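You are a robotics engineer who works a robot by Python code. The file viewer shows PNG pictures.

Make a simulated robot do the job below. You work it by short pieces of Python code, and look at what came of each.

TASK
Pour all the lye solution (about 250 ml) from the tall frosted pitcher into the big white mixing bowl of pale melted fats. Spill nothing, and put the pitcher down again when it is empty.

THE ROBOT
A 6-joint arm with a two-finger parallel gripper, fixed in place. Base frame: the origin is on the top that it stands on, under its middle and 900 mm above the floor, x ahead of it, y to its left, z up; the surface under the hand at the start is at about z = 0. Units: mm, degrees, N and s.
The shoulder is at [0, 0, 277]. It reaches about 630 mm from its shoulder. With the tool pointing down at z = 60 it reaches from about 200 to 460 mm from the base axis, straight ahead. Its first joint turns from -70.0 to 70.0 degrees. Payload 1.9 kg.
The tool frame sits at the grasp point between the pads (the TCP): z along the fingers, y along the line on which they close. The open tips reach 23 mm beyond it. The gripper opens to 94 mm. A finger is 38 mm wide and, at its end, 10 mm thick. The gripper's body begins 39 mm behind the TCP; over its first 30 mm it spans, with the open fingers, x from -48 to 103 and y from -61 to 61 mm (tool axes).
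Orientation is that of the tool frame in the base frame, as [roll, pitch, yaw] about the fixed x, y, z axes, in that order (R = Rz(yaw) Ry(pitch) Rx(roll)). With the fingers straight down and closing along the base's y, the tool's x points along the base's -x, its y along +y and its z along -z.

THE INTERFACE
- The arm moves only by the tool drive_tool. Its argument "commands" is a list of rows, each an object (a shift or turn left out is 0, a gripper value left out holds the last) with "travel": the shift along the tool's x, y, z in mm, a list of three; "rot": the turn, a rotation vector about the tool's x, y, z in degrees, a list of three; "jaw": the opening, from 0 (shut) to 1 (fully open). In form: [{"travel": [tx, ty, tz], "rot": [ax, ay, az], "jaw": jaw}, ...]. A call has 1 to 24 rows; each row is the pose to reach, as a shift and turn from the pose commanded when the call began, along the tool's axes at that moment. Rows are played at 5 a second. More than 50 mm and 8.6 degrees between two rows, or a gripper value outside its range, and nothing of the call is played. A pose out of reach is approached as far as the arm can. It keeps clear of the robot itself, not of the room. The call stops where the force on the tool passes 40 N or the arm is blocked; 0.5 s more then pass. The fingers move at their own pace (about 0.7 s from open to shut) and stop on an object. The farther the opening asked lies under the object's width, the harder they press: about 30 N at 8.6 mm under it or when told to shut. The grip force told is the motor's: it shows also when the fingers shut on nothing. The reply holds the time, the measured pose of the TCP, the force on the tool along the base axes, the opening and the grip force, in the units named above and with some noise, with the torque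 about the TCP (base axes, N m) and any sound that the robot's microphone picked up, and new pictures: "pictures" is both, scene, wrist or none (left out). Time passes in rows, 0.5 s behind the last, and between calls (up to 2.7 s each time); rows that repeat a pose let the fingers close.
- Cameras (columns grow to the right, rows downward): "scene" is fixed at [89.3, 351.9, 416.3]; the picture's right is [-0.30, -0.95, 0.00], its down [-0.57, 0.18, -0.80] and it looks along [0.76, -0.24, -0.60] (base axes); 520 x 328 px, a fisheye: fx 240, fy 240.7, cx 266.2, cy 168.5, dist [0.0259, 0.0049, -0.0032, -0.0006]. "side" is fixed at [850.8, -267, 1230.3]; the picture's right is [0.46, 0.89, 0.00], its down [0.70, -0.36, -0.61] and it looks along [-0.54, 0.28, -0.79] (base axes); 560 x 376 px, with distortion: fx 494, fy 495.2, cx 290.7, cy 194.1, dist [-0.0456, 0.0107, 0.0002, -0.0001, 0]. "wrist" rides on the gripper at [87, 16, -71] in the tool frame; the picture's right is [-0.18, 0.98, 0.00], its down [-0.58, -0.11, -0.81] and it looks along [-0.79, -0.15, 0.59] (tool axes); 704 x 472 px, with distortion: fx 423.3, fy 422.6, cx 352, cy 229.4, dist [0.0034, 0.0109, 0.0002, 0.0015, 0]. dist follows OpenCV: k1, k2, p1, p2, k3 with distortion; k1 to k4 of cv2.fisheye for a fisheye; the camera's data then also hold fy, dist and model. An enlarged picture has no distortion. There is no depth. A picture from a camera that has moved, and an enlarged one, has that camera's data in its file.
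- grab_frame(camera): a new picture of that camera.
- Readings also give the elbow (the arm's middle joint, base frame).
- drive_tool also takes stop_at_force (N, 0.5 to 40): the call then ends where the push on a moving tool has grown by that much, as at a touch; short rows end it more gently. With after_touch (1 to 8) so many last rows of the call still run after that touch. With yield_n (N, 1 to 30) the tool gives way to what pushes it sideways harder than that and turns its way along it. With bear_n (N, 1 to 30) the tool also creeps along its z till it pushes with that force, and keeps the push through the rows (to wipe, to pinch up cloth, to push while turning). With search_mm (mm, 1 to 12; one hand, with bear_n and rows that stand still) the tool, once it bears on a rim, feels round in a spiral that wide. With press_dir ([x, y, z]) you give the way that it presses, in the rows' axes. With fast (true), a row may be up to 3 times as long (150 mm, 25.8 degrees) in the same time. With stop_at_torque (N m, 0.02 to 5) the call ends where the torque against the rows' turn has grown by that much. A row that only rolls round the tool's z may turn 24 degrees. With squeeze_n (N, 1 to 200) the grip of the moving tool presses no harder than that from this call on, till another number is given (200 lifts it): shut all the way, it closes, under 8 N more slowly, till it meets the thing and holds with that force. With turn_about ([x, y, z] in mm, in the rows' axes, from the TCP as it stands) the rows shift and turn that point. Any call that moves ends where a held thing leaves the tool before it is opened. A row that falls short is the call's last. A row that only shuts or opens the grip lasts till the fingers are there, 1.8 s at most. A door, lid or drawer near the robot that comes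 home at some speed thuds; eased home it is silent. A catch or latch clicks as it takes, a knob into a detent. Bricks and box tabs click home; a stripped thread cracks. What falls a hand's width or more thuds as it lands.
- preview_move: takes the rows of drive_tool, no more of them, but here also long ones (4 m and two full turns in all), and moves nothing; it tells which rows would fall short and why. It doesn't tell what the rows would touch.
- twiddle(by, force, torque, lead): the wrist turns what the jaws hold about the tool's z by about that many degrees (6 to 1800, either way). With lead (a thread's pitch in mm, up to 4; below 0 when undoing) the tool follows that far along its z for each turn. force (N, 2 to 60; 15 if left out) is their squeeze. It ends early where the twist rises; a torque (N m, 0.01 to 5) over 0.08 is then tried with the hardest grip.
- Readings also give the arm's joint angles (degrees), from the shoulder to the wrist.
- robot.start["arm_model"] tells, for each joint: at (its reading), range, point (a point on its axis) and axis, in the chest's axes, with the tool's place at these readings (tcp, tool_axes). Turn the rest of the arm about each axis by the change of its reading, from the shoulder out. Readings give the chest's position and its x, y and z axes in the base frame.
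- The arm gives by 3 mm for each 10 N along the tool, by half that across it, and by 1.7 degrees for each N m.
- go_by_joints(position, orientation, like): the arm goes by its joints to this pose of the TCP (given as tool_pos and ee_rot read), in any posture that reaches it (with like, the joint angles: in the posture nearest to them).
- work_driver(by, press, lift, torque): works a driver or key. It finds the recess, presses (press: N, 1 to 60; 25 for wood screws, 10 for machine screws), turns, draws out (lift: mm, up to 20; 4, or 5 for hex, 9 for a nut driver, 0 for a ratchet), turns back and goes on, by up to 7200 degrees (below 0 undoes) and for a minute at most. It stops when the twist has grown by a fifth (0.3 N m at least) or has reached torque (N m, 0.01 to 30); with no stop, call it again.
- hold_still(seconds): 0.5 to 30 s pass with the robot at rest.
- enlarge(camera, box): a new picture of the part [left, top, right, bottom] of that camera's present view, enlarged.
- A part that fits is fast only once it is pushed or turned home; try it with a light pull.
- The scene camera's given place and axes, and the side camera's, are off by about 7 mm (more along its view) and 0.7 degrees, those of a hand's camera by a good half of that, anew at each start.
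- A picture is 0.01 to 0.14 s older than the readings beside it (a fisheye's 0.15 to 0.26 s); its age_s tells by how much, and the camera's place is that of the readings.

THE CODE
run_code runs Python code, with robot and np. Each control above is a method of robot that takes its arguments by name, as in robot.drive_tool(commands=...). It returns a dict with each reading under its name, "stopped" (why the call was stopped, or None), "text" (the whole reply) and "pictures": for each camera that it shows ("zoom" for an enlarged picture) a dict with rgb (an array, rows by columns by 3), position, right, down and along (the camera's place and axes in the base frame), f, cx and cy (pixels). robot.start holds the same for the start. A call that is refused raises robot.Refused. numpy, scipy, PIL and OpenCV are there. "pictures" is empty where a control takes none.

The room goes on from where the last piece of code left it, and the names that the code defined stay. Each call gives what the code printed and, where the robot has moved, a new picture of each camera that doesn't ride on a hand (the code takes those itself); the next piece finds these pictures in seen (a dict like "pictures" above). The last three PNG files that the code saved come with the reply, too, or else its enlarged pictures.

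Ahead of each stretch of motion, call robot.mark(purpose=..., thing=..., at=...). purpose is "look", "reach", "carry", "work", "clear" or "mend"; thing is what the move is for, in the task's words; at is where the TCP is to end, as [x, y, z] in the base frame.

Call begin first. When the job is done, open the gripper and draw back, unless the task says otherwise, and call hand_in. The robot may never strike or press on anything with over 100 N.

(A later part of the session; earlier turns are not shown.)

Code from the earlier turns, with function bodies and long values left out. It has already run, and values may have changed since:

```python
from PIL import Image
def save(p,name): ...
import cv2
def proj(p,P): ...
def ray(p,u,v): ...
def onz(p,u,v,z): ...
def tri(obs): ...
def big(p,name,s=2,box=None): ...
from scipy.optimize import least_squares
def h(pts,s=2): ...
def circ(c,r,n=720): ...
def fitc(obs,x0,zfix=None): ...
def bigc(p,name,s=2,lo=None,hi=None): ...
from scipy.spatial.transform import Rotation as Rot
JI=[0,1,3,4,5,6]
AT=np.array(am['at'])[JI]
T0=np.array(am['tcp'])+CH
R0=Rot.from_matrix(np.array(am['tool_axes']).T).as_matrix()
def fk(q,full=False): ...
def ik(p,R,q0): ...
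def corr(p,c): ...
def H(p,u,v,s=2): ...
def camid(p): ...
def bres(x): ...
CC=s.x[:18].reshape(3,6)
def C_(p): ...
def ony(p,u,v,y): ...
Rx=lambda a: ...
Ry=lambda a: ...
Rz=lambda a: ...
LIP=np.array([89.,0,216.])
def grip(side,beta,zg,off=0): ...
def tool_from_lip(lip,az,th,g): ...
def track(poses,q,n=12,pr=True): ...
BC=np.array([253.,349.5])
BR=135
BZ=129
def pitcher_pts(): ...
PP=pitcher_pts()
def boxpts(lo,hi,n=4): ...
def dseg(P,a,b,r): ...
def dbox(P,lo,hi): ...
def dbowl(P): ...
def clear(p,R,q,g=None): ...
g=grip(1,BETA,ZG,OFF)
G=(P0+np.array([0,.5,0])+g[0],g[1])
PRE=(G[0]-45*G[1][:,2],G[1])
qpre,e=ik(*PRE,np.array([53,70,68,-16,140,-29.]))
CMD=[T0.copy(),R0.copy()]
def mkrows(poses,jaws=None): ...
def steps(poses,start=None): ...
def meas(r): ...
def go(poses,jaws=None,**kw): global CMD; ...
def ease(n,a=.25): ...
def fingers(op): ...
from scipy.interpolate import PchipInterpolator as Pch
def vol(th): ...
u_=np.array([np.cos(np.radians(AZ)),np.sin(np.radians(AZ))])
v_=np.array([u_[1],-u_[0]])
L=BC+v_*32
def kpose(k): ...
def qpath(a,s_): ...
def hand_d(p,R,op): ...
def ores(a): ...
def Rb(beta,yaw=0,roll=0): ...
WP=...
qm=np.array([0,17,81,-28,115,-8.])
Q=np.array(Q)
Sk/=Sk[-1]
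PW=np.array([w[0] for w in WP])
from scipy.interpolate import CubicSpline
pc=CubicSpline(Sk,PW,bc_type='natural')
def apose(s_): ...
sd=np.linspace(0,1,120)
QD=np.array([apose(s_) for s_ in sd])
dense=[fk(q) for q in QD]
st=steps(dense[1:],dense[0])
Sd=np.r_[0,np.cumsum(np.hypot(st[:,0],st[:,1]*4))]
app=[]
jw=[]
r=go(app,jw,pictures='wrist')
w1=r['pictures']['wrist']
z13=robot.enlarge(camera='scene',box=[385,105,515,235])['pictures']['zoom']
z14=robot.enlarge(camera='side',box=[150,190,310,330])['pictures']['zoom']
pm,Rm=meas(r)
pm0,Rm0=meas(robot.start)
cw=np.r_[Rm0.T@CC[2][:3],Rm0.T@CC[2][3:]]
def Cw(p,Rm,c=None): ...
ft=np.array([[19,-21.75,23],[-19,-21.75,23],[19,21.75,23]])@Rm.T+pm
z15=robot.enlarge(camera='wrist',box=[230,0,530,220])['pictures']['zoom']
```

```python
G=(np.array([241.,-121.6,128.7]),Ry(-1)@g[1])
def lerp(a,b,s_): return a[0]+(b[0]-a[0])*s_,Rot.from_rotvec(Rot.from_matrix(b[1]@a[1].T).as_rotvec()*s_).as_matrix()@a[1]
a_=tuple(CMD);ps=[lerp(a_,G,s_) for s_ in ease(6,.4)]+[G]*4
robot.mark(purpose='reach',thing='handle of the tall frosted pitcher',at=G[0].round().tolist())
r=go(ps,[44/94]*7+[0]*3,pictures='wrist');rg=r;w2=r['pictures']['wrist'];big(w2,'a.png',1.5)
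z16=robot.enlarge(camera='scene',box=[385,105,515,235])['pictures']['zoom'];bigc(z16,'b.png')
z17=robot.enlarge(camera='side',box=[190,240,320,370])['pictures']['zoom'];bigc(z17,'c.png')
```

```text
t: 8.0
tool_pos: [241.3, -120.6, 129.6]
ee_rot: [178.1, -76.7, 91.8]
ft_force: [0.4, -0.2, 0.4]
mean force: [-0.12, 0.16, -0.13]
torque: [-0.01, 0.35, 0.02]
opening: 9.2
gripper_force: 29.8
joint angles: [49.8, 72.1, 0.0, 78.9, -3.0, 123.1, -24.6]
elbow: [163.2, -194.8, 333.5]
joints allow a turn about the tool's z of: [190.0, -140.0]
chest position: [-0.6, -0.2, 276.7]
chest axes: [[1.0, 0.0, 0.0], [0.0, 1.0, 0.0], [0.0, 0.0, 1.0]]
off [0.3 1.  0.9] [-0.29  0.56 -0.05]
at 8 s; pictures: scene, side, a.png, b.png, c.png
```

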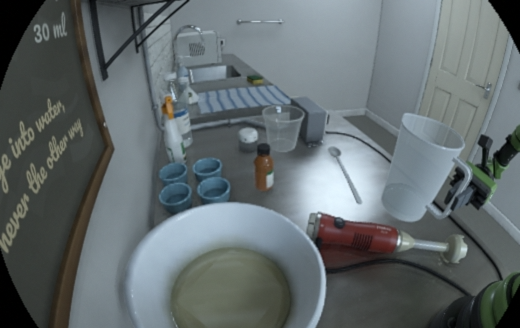

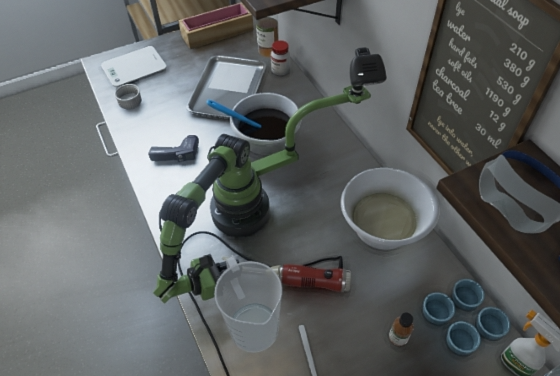

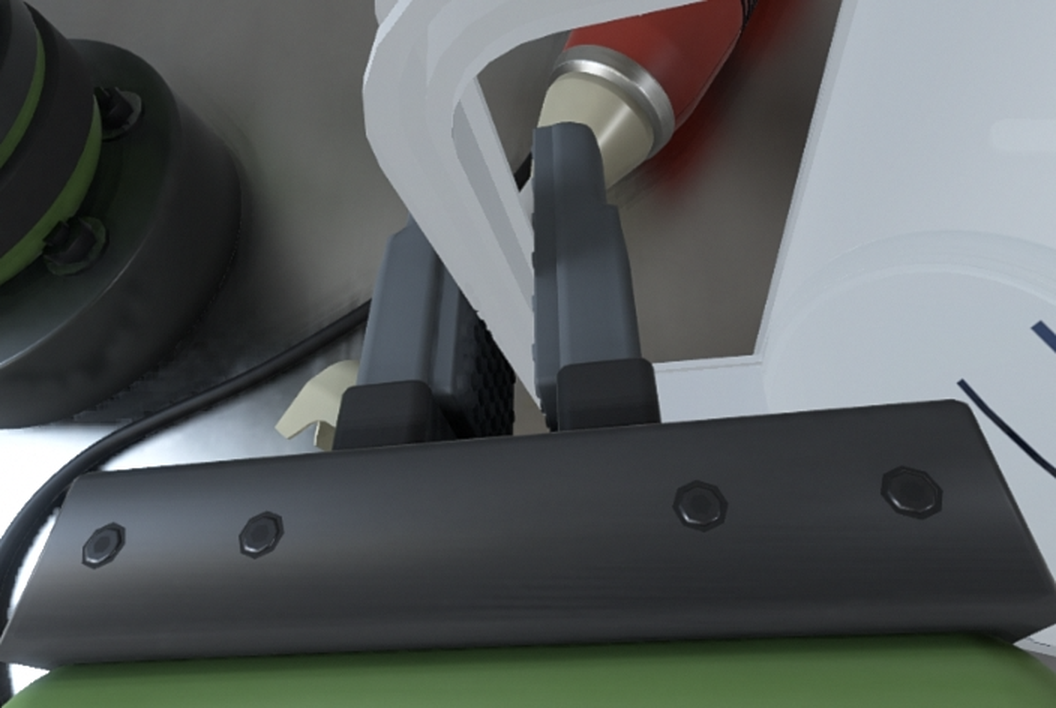

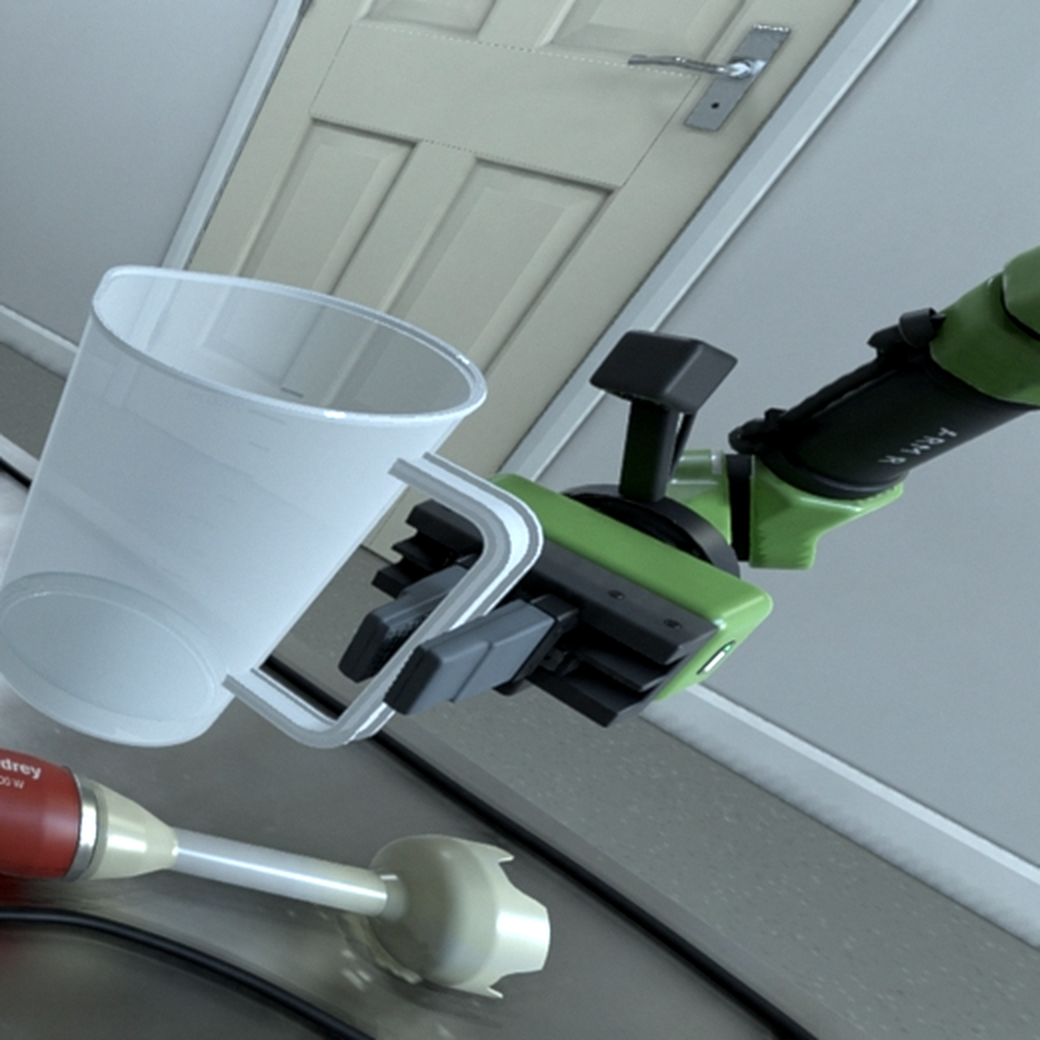

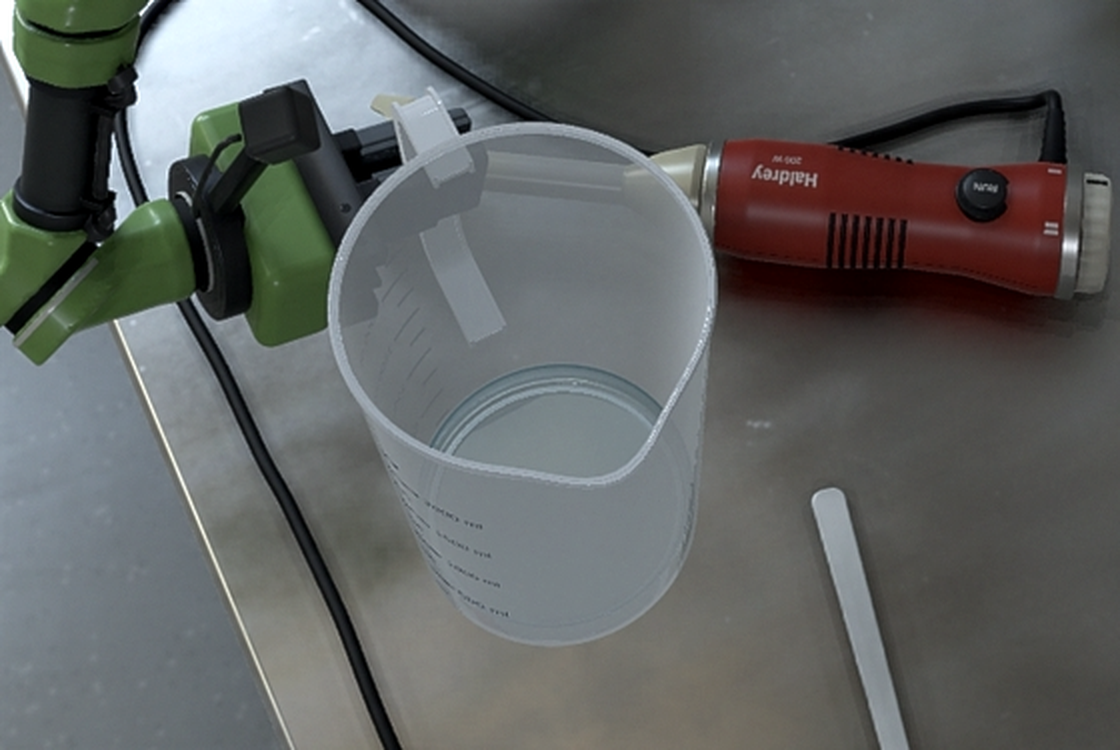

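```python
a_=tuple(CMD);UP=(G[0]+[0,1,62],Ry(-.7)@G[1])
ps=[lerp(a_,UP,s_) for s_ in ease(8,.45)]
robot.mark(purpose='carry',thing='tall frosted pitcher of lye solution',at=UP[0].round().tolist())
r=go(ps,0,pictures='wrist');ru=r;w3_=r['pictures']['wrist'];big(w3_,'a.png',1.5)
z18=robot.enlarge(camera='scene',box=[380,85,515,220])['pictures']['zoom'];bigc(z18,'b.png')
z19=robot.enlarge(camera='side',box=[190,225,320,355])['pictures']['zoom'];bigc(z19,'c.png')
```

```text
t: 10.2
tool_pos: [241.9, -120.8, 191.1]
ee_rot: [174.7, -76.9, 95.1]
ft_force: [0.4, -0.8, -5.8]
torque: [-0.02, 0.53, 0.02]
opening: 9.2
gripper_force: 30.2
joint angles: [49.6, 60.9, 0.0, 84.4, -6.6, 130.5, -26.1]
elbow: [153.5, -178.8, 381.2]
joints allow a turn about the tool's z of: [200.0, -140.0]
chest position: [-0.6, -0.2, 276.7]
chest axes: [[1.0, 0.0, 0.0], [0.0, 1.0, 0.0], [0.0, 0.0, 1.0]]
off [ 0.9 -0.2  0.4] [-0.05  0.5  -0.06]
at 10 s; pictures: scene, side, a.png, b.png, c.png
```

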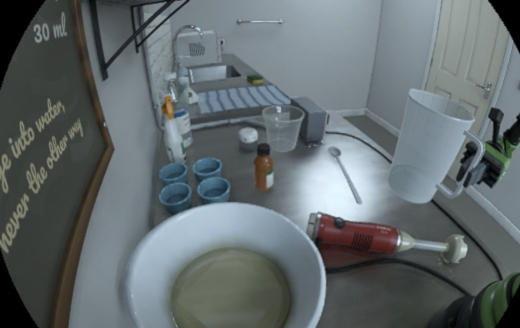

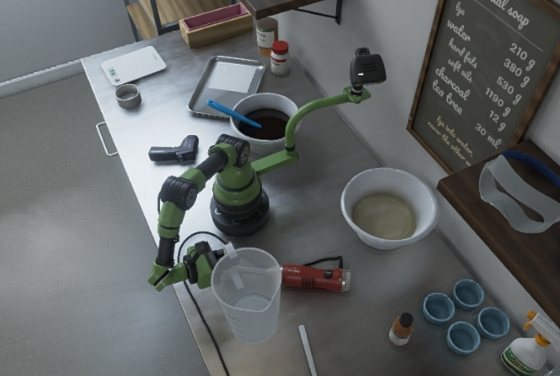

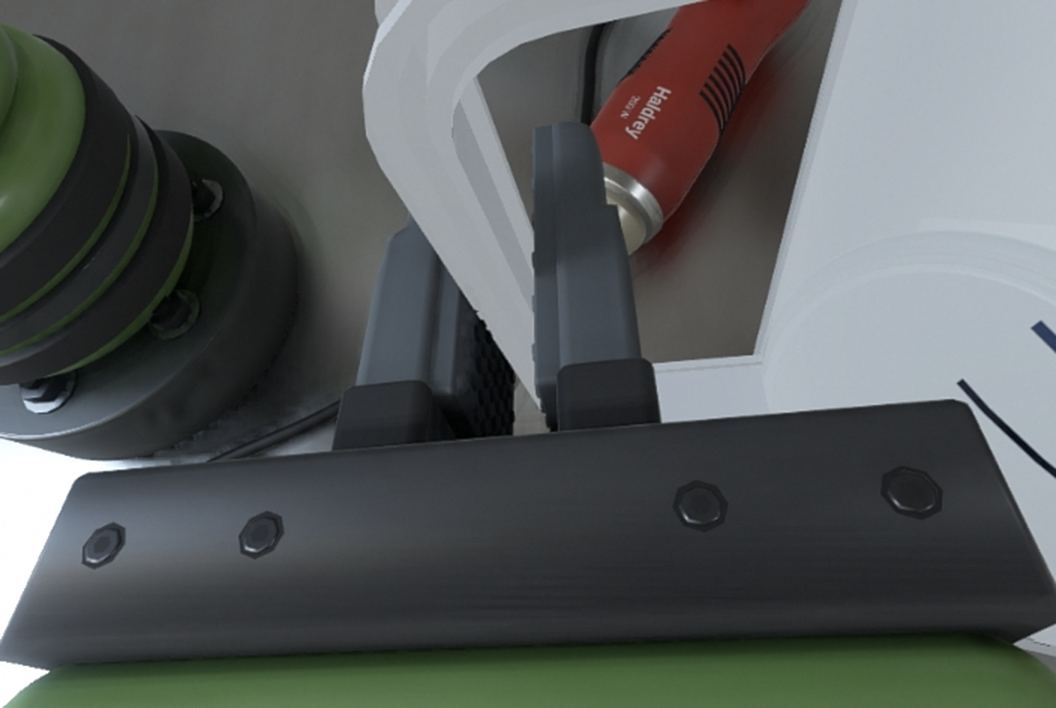

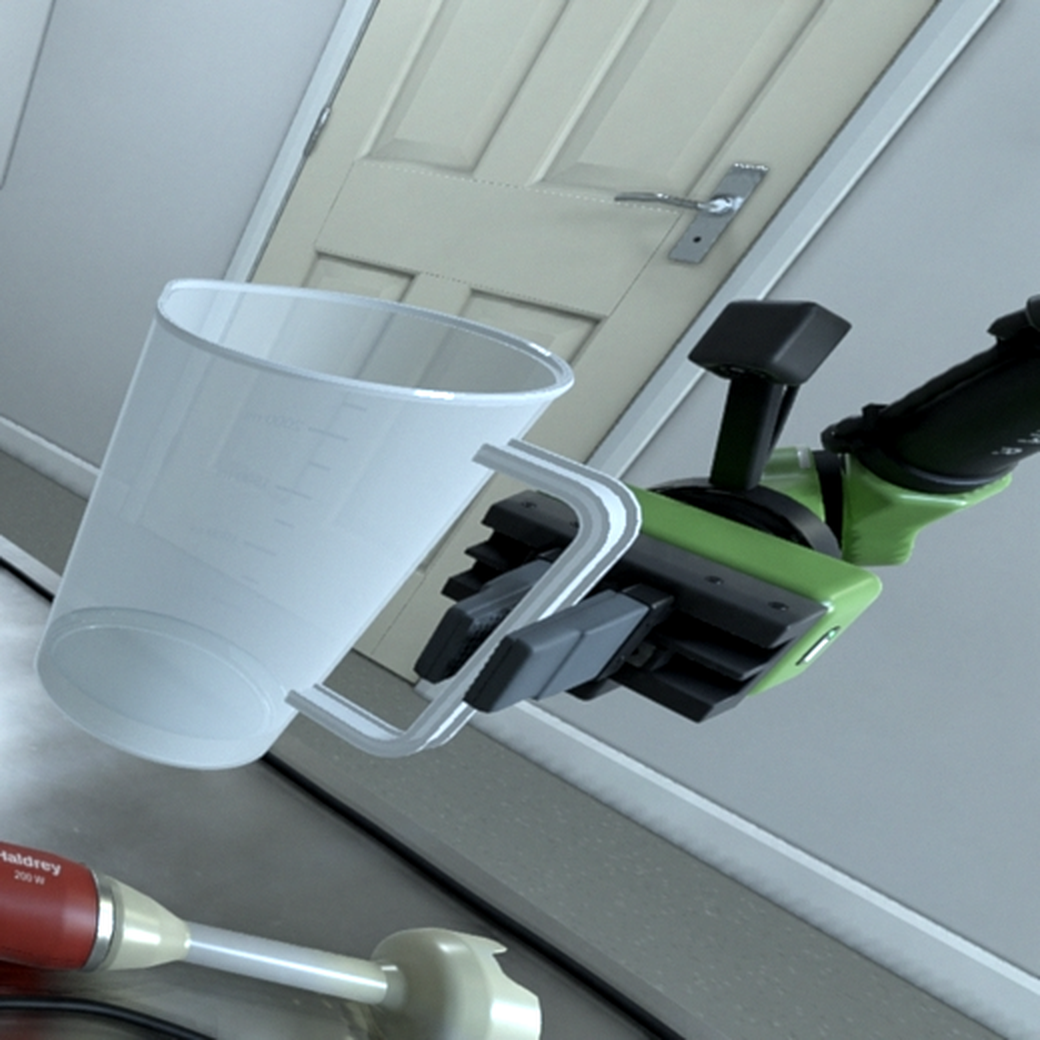

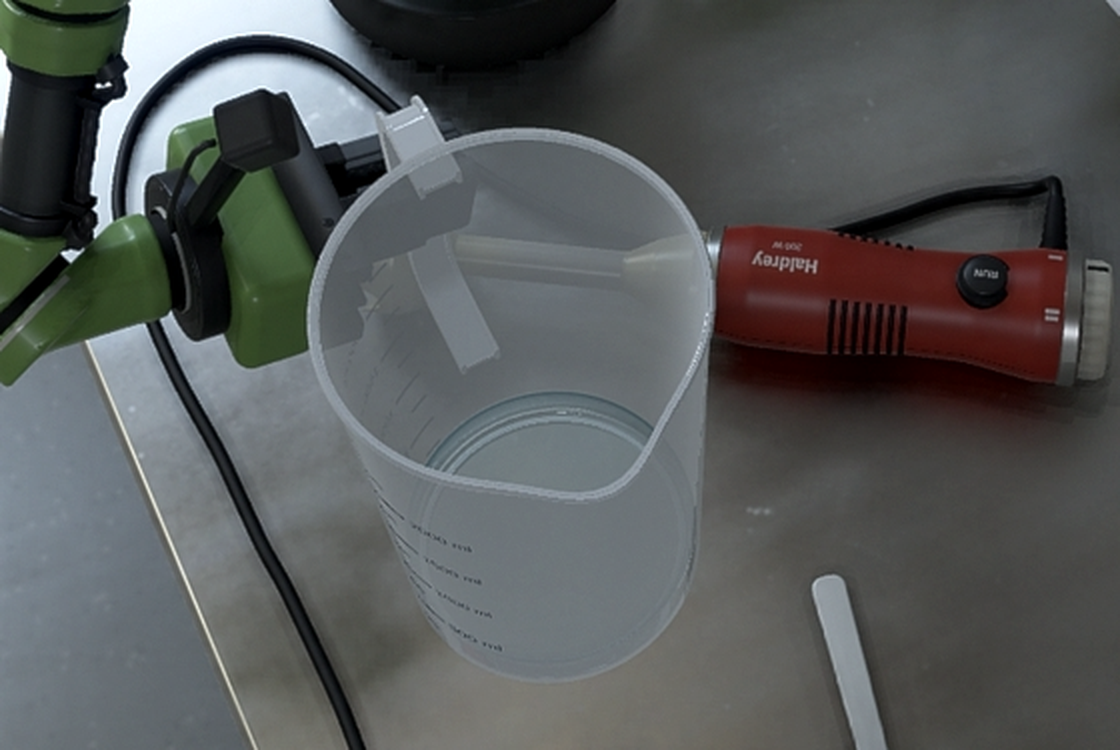

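```python
g=(np.array([-118.3,-1.2,129.]),Rb(13.2))
def pstate(p,R):
    Rp=R@g[1].T;o=p-Rp@g[0];e=Rot.from_matrix(Rp).as_euler('ZYX',degrees=True);return o+Rp@LIP,Rp
lip,Rp=pstate(*CMD);print(lip,Rot.from_matrix(Rp).as_euler('ZYX',degrees=True))
K1=np.array([[*lip,0,-1.7],[441,-88,318,3,1],[425,30,343,14,6],[380,170,337,27,18],[322,272,294,37,36],[*(L+2*u_),224,39,56]])
def timed(K,n,a=.25):
    kp=[kpose(k) for k in K];st=steps(kp[1:],kp[0]);S=np.r_[0,np.cumsum(np.hypot(st[:,0],st[:,1]*3.5))];f=CubicSpline(S,K,bc_type='natural') if len(K)>2 else Pch(S,K)
    return [f(e*S[-1]) for e in ease(n,a)]
def check(ks,q,every=2):
    for i,k in enumerate(ks):
        p,R=kpose(k);q,e=ik(p,R,q);c=clear(p,R,q,g);Rp=R@g[1].T;Pw=PP@Rp.T+(p-Rp@g[0]);c['blender']=dseg(Pw,[177,-119,32],[345,150,32],35)
        if i%every==every-1: print(np.round(k),q.round(),round(e),{a:int(b) for a,b in c.items() if a not in('shelf','wall')})
ks=timed(K1,24);ps=[kpose(k) for k in ks]
qn=lambda r:np.array(r['joint angles'])[JI]
check(ks,qn(r));print(steps(ps).max(0),steps(ps)[0]);pv=robot.preview_move(commands=mkrows(ps,0));print(pv['text'])
```

```text
[ 445.62768723 -119.70369398  283.81517737] [-4.96961669e-17 -1.70000000e+00  2.00000000e-01]
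[ 445. -116.  289.    0.   -1.] [ 50.  59.  86.  -7. 130. -26.] 0 {'arm': 79, 'floor': 70, 'bowl': 278, 'base': 180, 'mount': 232, 'cam': 406, 'blender': 66}
[442. -98. 310.   2.   0.] [ 48.  53.  90.  -9. 133. -26.] 0 {'arm': 80, 'floor': 94, 'bowl': 263, 'base': 175, 'mount': 227, 'cam': 386, 'blender': 65}
[437. -52. 332.   6.   3.] [ 44.  46.  97. -10. 135. -24.] 0 {'arm': 81, 'floor': 117, 'bowl': 225, 'base': 157, 'mount': 207, 'cam': 347, 'blender': 67}
[428.  14. 342.  13.   5.] [ 37.  39. 105.  -9. 133. -21.] 0 {'arm': 84, 'floor': 129, 'bowl': 170, 'base': 139, 'mount': 186, 'cam': 295, 'blender': 70}
[414.  78. 345.  18.   9.] [ 29.  33. 111.  -7. 132. -16.] 0 {'arm': 87, 'floor': 135, 'bowl': 119, 'base': 123, 'mount': 171, 'cam': 243, 'blender': 72}
[394. 137. 342.  24.  14.] [ 20.  28. 115.  -6. 132.  -9.] 0 {'arm': 91, 'floor': 139, 'bowl': 78, 'base': 108, 'mount': 156, 'cam': 196, 'blender': 72}
[370. 191. 332.  29.  21.] [ 12.  24. 118.  -4. 134.  -1.] 0 {'arm': 91, 'floor': 140, 'bowl': 49, 'base': 102, 'mount': 144, 'cam': 150, 'blender': 79}
[342. 241. 314.  34.  29.] [  2.  21. 118.  -2. 135.   9.] 0 {'arm': 91, 'floor': 138, 'bowl': 35, 'base': 98, 'mount': 114, 'cam': 110, 'blender': 99}
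[315. 281. 286.  38.  39.] [ -7.  20. 118.   3. 135.  22.] 0 {'arm': 91, 'floor': 134, 'bowl': 33, 'base': 100, 'mount': 80, 'cam': 80, 'blender': 126}
[292. 308. 253.  39.  48.] [-15.  21. 117.  10. 132.  36.] 0 {'arm': 91, 'floor': 129, 'bowl': 34, 'base': 103, 'mount': 52, 'cam': 68, 'blender': 152}
[278. 322. 230.  39.  54.] [-20.  22. 116.  16. 129.  45.] 0 {'arm': 91, 'floor': 127, 'bowl': 32, 'base': 104, 'mount': 40, 'cam': 65, 'blender': 170}
[274. 326. 224.  39.  56.] [-21.  23. 116.  17. 129.  47.] 0 {'arm': 91, 'floor': 126, 'bowl': 32, 'base': 105, 'mount': 37, 'cam': 60, 'blender': 174}
[24.14203433  5.07657542] [1.34582395 0.2232027 ]
every row is in reach
at 10 s; pictures: scene, side
```

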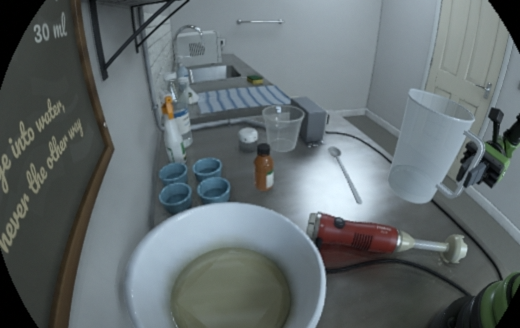

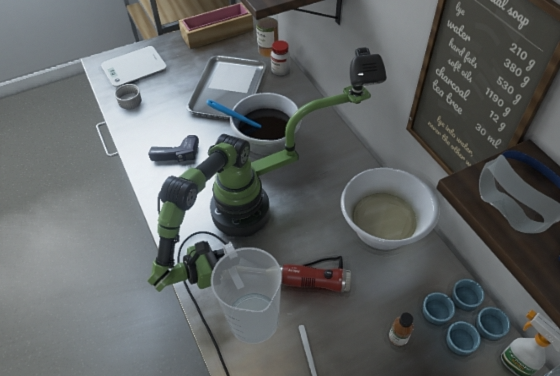

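```python
robot.mark(purpose='carry',thing='tall frosted pitcher to the big white mixing bowl',at=ps[-1][0].round().tolist())
r=go(ps,0,pictures='wrist');w4_=r['pictures']['wrist'];big(w4_,'a.png',1.5)
def overlay(p,name,r,s=2):
    pm,Rm=meas(r);lip,Rp=pstate(pm,Rm);o=pm-Rp@g[0]
    im=cv2.resize(np.asarray(p['rgb']).astype(np.uint8),None,fx=s,fy=s,interpolation=cv2.INTER_CUBIC);im=np.clip(im*1.3,0,255).astype(np.uint8)
    q=C_(p)
    for P,c in [(PP[18*36:19*36]@Rp.T+o,(255,0,0)),(PP[:36]@Rp.T+o,(255,0,0)),(circ([*BC,BZ],BR,36),(0,255,0)),([[lip[0],lip[1],55]],(0,0,255))]:
        for u,v in proj(q,P): cv2.circle(im,(int((u+.5)*s),int((v+.5)*s)),2,c,-1)
    Image.fromarray(im).save(name);print('lip',lip.round(1),Rot.from_matrix(Rp).as_euler('ZYX',degrees=True).round(1))
zs=robot.enlarge(camera='side',box=[270,110,460,270])['pictures']['zoom'];overlay(zs,'b.png',r)
overlay(robot.grab_frame(camera='scene')['pictures']['scene'],'c.png',r,2.5)
```

```text
t: 15.5
tool_pos: [129.5, 205.6, 347.5]
ee_rot: [-99.0, -33.2, 54.8]
ft_force: [-1.0, 0.9, -4.8]
torque: [-0.04, 0.05, 0.03]
opening: 9.2
gripper_force: 30.6
joint angles: [-21.0, 22.7, 0.0, 115.8, 16.7, 128.7, 46.8]
elbow: [114.3, 42.9, 506.5]
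joints allow a turn about the tool's z of: [120.0, -220.0]
chest position: [-0.6, -0.2, 276.7]
chest axes: [[1.0, 0.0, 0.0], [0.0, 1.0, 0.0], [0.0, 0.0, 1.0]]
off [ 0.6 -0.6  0.3] [ 0.06 -0.29 -0.13]
lip [275.8 324.7 225.2] [38.7 55.7 -0.2]
lip [275.8 324.7 225.2] [38.7 55.7 -0.2]
at 16 s; pictures: scene, side, a.png, b.png, c.png
```

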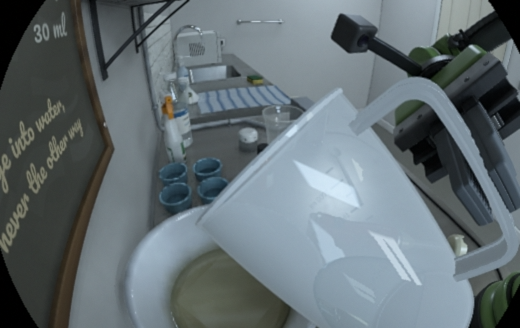

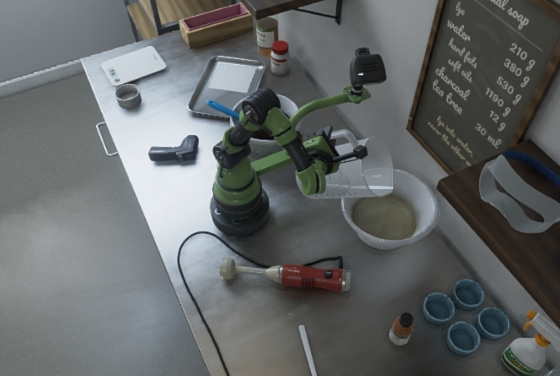

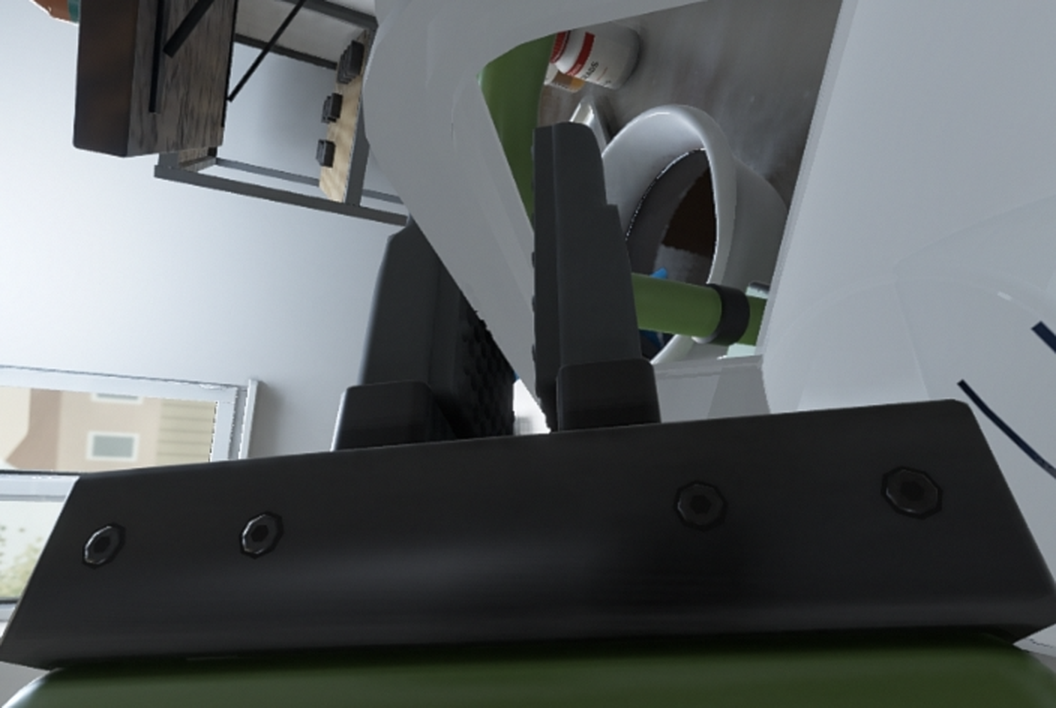

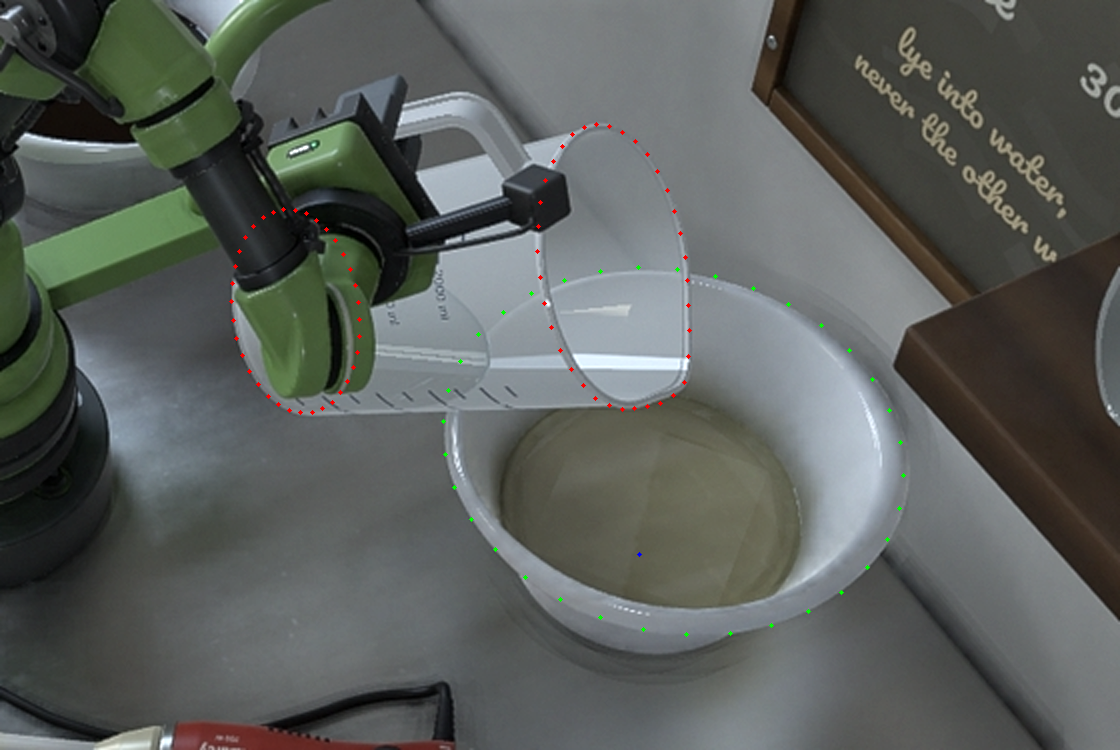

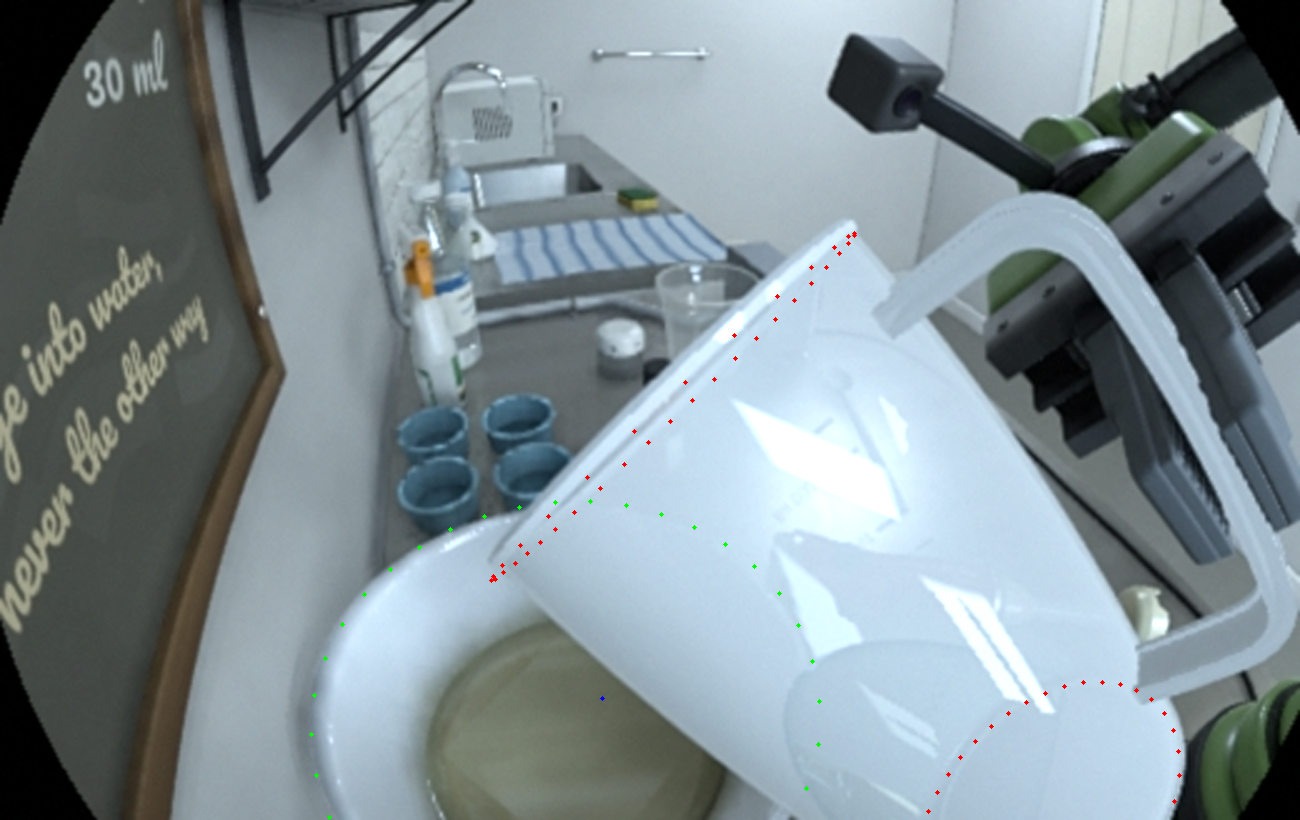

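```python
L2=BC+v_*27-u_*2
TH=[56,62,68,74,80,90,98,106]
KP=np.array([[*(L+2*u_),224,39,56],[*(L*.5+L2*.5),201,39,62],[*L2,181,39,68],[*L2,166,39,74],[*L2,157,38.5,80],[*(L2-2*u_),150,38,90],[*(L2-5*u_),148,37.5,98],[*(L2-9*u_),147,37,106]])
pour=Pch(TH,KP)
check([pour(t) for t in np.arange(56,107,5)],qn(r),1)
th1=Pch([0,2,7,11,24],[56,57.3,65,68.5,74.5])(np.arange(1,25));print(th1.round(1))
ps=[kpose(pour(t)) for t in th1]
pv=robot.preview_move(commands=mkrows([kpose(pour(t)) for t in np.linspace(58,106,20)],0));print(pv['text'])
assert 'every row' in pv['text']
robot.mark(purpose='work',thing='pour the lye solution into the big white mixing bowl',at=kpose(pour(106))[0].round().tolist())
r=go(ps,0)
zs=robot.enlarge(camera='side',box=[310,130,460,260])['pictures']['zoom'];bigc(zs,'b.png')
zc=robot.enlarge(camera='scene',box=[130,150,400,328])['pictures']['zoom'];bigc(zc,'c.png')
```

```text
[274. 326. 224.  39.  56.] [-21.  23. 116.  17. 129.  47.] 0 {'arm': 91, 'floor': 126, 'bowl': 32, 'base': 105, 'mount': 37, 'cam': 60, 'blender': 174}
[271. 326. 205.  39.  61.] [-22.  26. 114.  17. 129.  51.] 0 {'arm': 91, 'floor': 124, 'bowl': 29, 'base': 104, 'mount': 34, 'cam': 59, 'blender': 177}
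[268. 327. 187.  39.  66.] [-24.  28. 110.  18. 130.  56.] 0 {'arm': 91, 'floor': 125, 'bowl': 26, 'base': 106, 'mount': 35, 'cam': 61, 'blender': 177}
[268. 327. 173.  39.  71.] [-24.  31. 106.  18. 132.  62.] 0 {'arm': 91, 'floor': 129, 'bowl': 24, 'base': 110, 'mount': 38, 'cam': 65, 'blender': 173}
[268. 327. 162.  39.  76.] [-25.  34. 101.  18. 135.  68.] 0 {'arm': 91, 'floor': 137, 'bowl': 26, 'base': 116, 'mount': 44, 'cam': 66, 'blender': 171}
[268. 327. 156.  38.  81.] [-26.  37.  95.  19. 137.  74.] 0 {'arm': 91, 'floor': 150, 'bowl': 30, 'base': 122, 'mount': 50, 'cam': 65, 'blender': 171}
[267. 326. 152.  38.  86.] [-26.  39.  89.  20. 140.  81.] 0 {'arm': 91, 'floor': 152, 'bowl': 37, 'base': 127, 'mount': 53, 'cam': 61, 'blender': 172}
[266. 326. 150.  38.  91.] [-27.  42.  82.  21. 142.  89.] 0 {'arm': 91, 'floor': 149, 'bowl': 45, 'base': 133, 'mount': 59, 'cam': 57, 'blender': 172}
[265. 324. 148.  38.  96.] [-27.  45.  75.  22. 144.  97.] 0 {'arm': 91, 'floor': 148, 'bowl': 54, 'base': 140, 'mount': 59, 'cam': 52, 'blender': 172}
[263. 323. 148.  37. 101.] [-28.  49.  68.  24. 145. 106.] 0 {'arm': 79, 'floor': 147, 'bowl': 62, 'base': 148, 'mount': 58, 'cam': 53, 'blender': 171}
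[261. 321. 147.  37. 106.] [-28.  53.  59.  27. 145. 116.] 0 {'arm': 66, 'floor': 147, 'bowl': 68, 'base': 156, 'mount': 59, 'cam': 57, 'blender': 170}
[56.5 57.3 58.5 60.1 61.9 63.6 65.  66.  67.  67.8 68.5 69.1 69.8 70.4
 71.  71.5 72.  72.5 73.  73.4 73.8 74.1 74.3 74.5]
every row is in reach
t: 20.7
tool_pos: [161.8, 237.1, 340.7]
ee_rot: [-93.7, -15.1, 52.9]
ft_force: [-0.1, -0.1, -4.7]
torque: [0.03, -0.1, 0.0]
opening: 9.2
gripper_force: 29.8
joint angles: [-24.7, 33.5, 0.0, 101.7, 17.3, 134.8, 65.4]
elbow: [147.1, 68.4, 477.7]
joints allow a turn about the tool's z of: [100.0, -230.0]
chest position: [-0.6, -0.2, 276.7]
chest axes: [[1.0, 0.0, 0.0], [0.0, 1.0, 0.0], [0.0, 0.0, 1.0]]
off [ 1.2 -1.4 -0.9] [-0.03 -0.07  0.21]
at 21 s; pictures: scene, side, b.png, c.png
```

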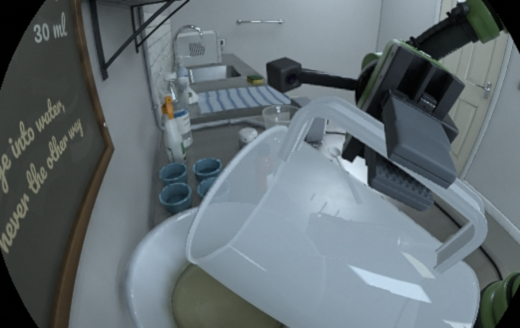

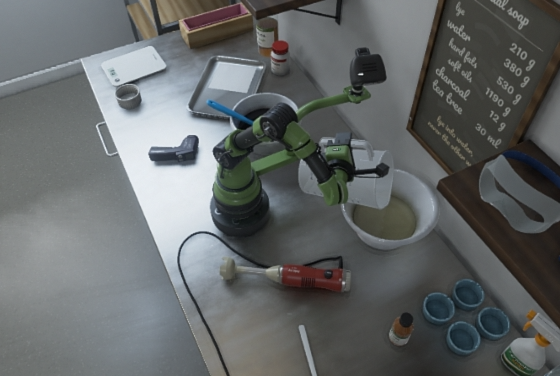

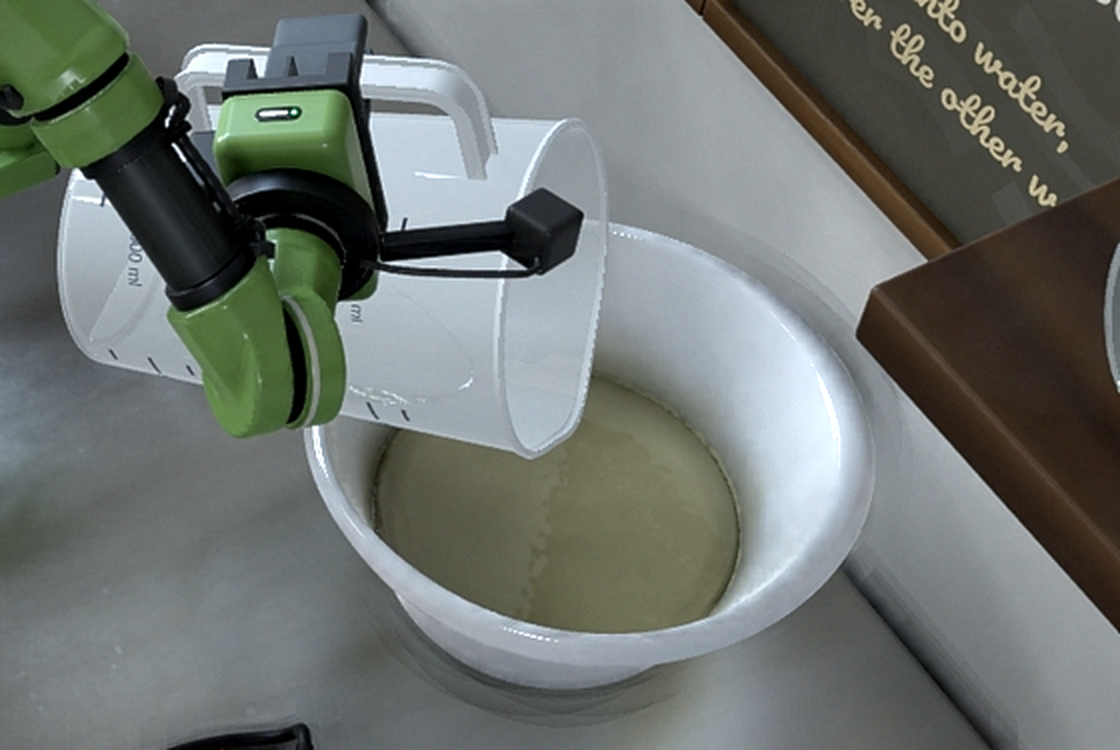

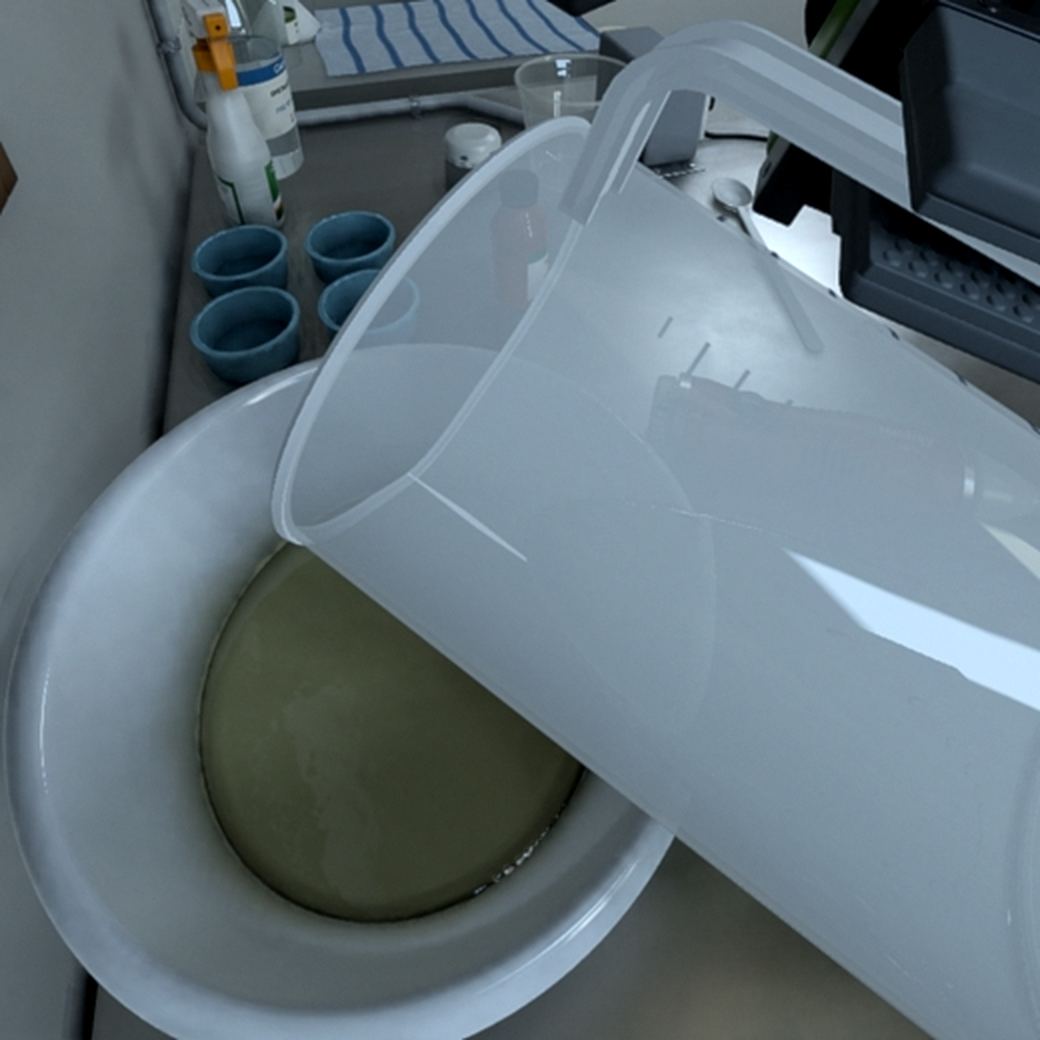

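```python
th2=np.linspace(74.5,86,25)[1:]
r=go([kpose(pour(t)) for t in th2],0)
zs=robot.enlarge(camera='side',box=[310,130,460,260])['pictures']['zoom'];bigc(zs,'b.png')
zc=robot.enlarge(camera='scene',box=[130,150,400,328])['pictures']['zoom'];bigc(zc,'c.png')
```

```text
t: 26.3
tool_pos: [188.6, 262.9, 352.9]
ee_rot: [-91.1, -3.8, 51.5]
ft_force: [-0.2, 1.0, -2.6]
torque: [0.03, -0.05, 0.0]
opening: 9.2
gripper_force: 30.2
joint angles: [-26.4, 39.2, 0.0, 88.6, 19.2, 139.8, 81.3]
elbow: [164.2, 81.6, 461.3]
joints allow a turn about the tool's z of: [90.0, -250.0]
chest position: [-0.6, -0.2, 276.7]
chest axes: [[1.0, 0.0, 0.0], [0.0, 1.0, 0.0], [0.0, 0.0, 1.0]]
off [0.1 0.  0.1] [-0.19 -0.09  0.06]
at 28 s; pictures: scene, side, b.png, c.png
```

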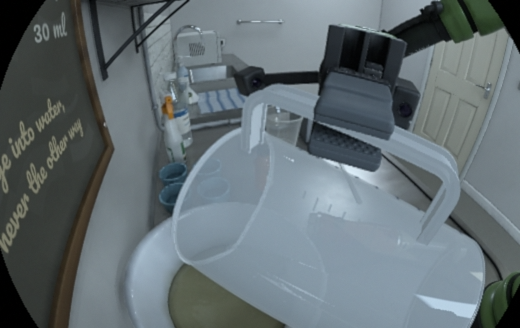

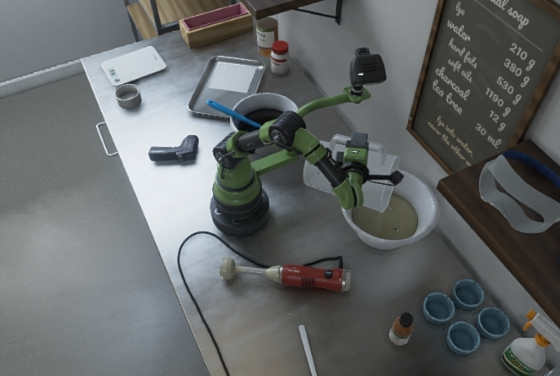

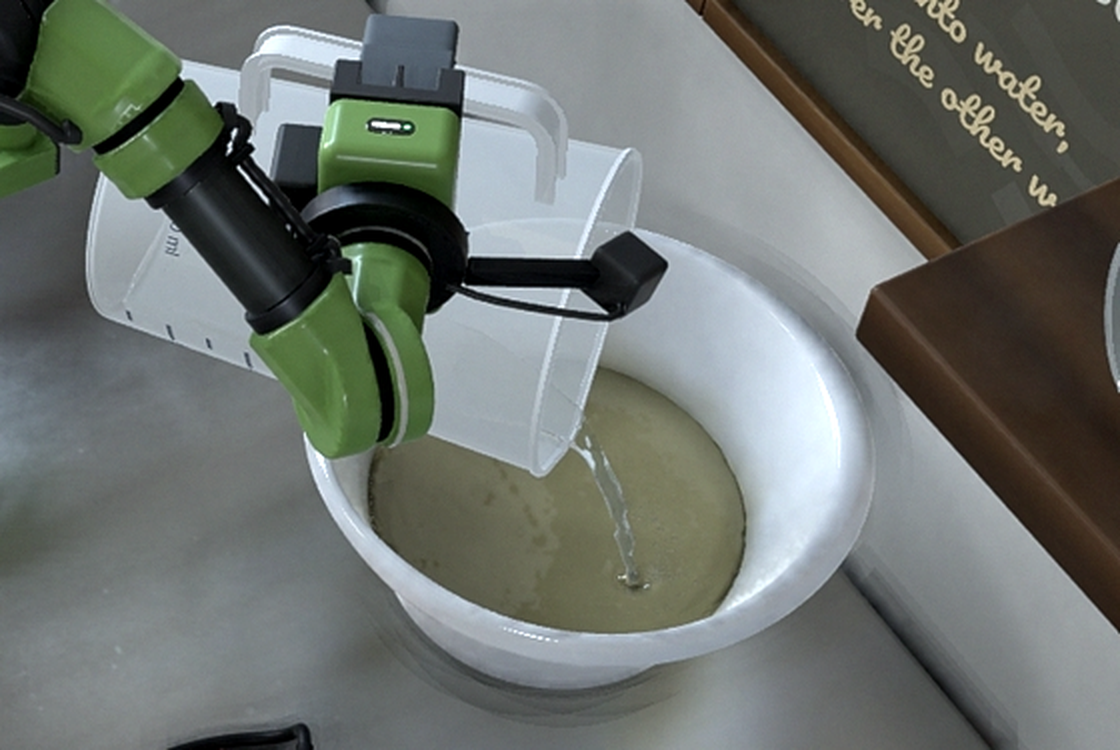

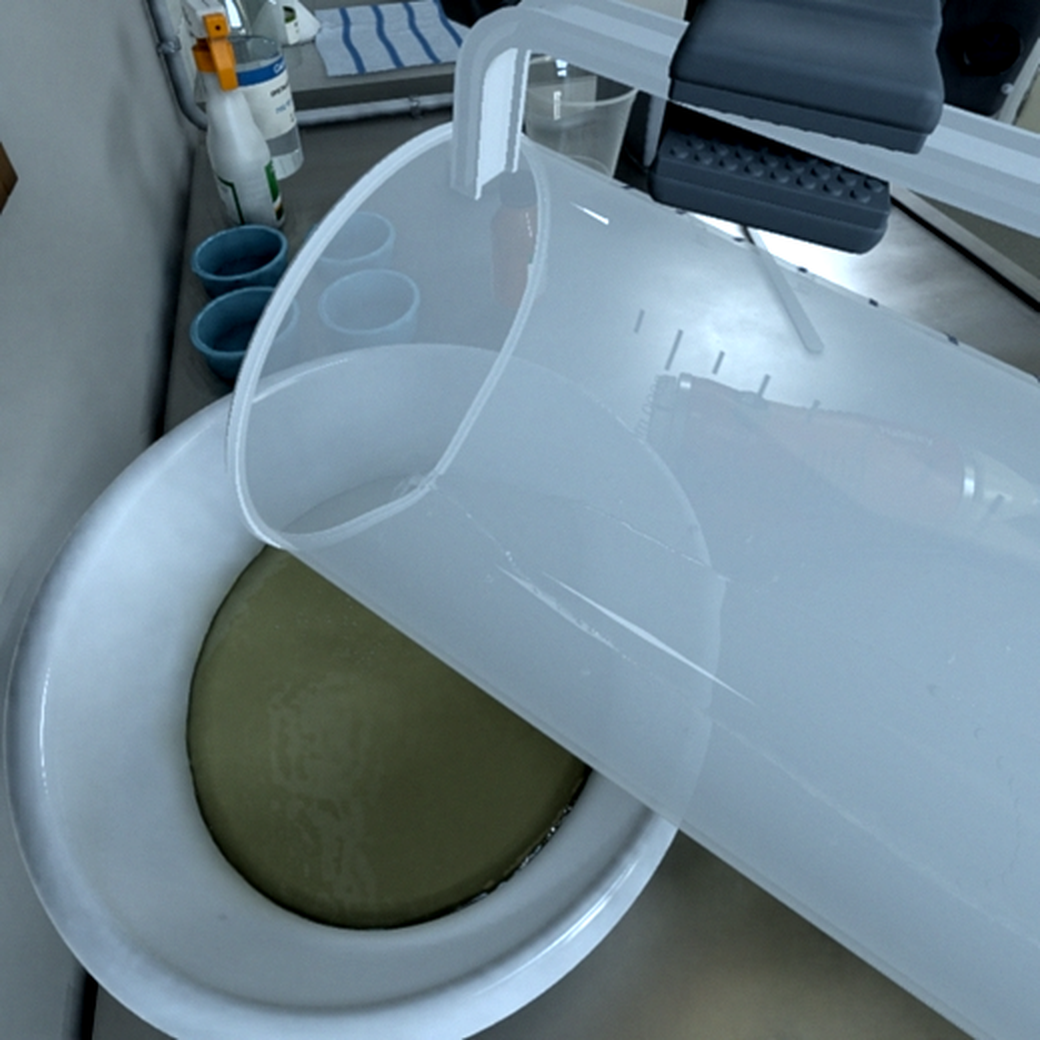

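```python
th3=Pch([0,8,14,21,24],[86,90.5,96,104.5,106])(np.arange(1,25))
r=go([kpose(pour(t)) for t in th3],0)
r=robot.hold_still(seconds=2);print(r['text'])
zs=robot.enlarge(camera='side',box=[330,150,450,250])['pictures']['zoom'];bigc(zs,'b.png')
zc=robot.enlarge(camera='scene',box=[130,150,400,328])['pictures']['zoom'];bigc(zc,'c.png')
```

```text
t: 37.0
tool_pos: [242.2, 303.9, 369.4]
ee_rot: [-86.3, 15.3, 50.7]
ft_force: [-0.1, 0.7, -1.3]
torque: [0.02, -0.08, -0.01]
opening: 9.1
gripper_force: 29.5
joint angles: [-28.0, 53.1, 0.0, 58.9, 27.0, 145.3, 115.1]
elbow: [196.1, 102.3, 413.2]
joints allow a turn about the tool's z of: [50.0, -280.0]
chest position: [-0.6, -0.2, 276.7]
chest axes: [[1.0, 0.0, 0.0], [0.0, 1.0, 0.0], [0.0, 0.0, 1.0]]
off [ 1.7 -0.7 -0.8] [ 0.18 -0.2   0.  ]
t: 39.4
tool_pos: [242.3, 303.9, 369.3]
ee_rot: [-86.3, 15.4, 50.6]
ft_force: [0.1, -0.2, -2.8]
mean force: [0.02, 0.13, -1.58]
torque: [0.04, -0.07, 0.01]
opening: 9.1
gripper_force: 29.6
joint angles: [-28.0, 53.1, 0.0, 58.9, 27.0, 145.3, 115.2]
elbow: [196.1, 102.3, 413.2]
chest position: [-0.6, -0.2, 276.7]
chest axes: [[1.0, 0.0, 0.0], [0.0, 1.0, 0.0], [0.0, 0.0, 1.0]]
at 39 s; pictures: scene, side, b.png, c.png
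```

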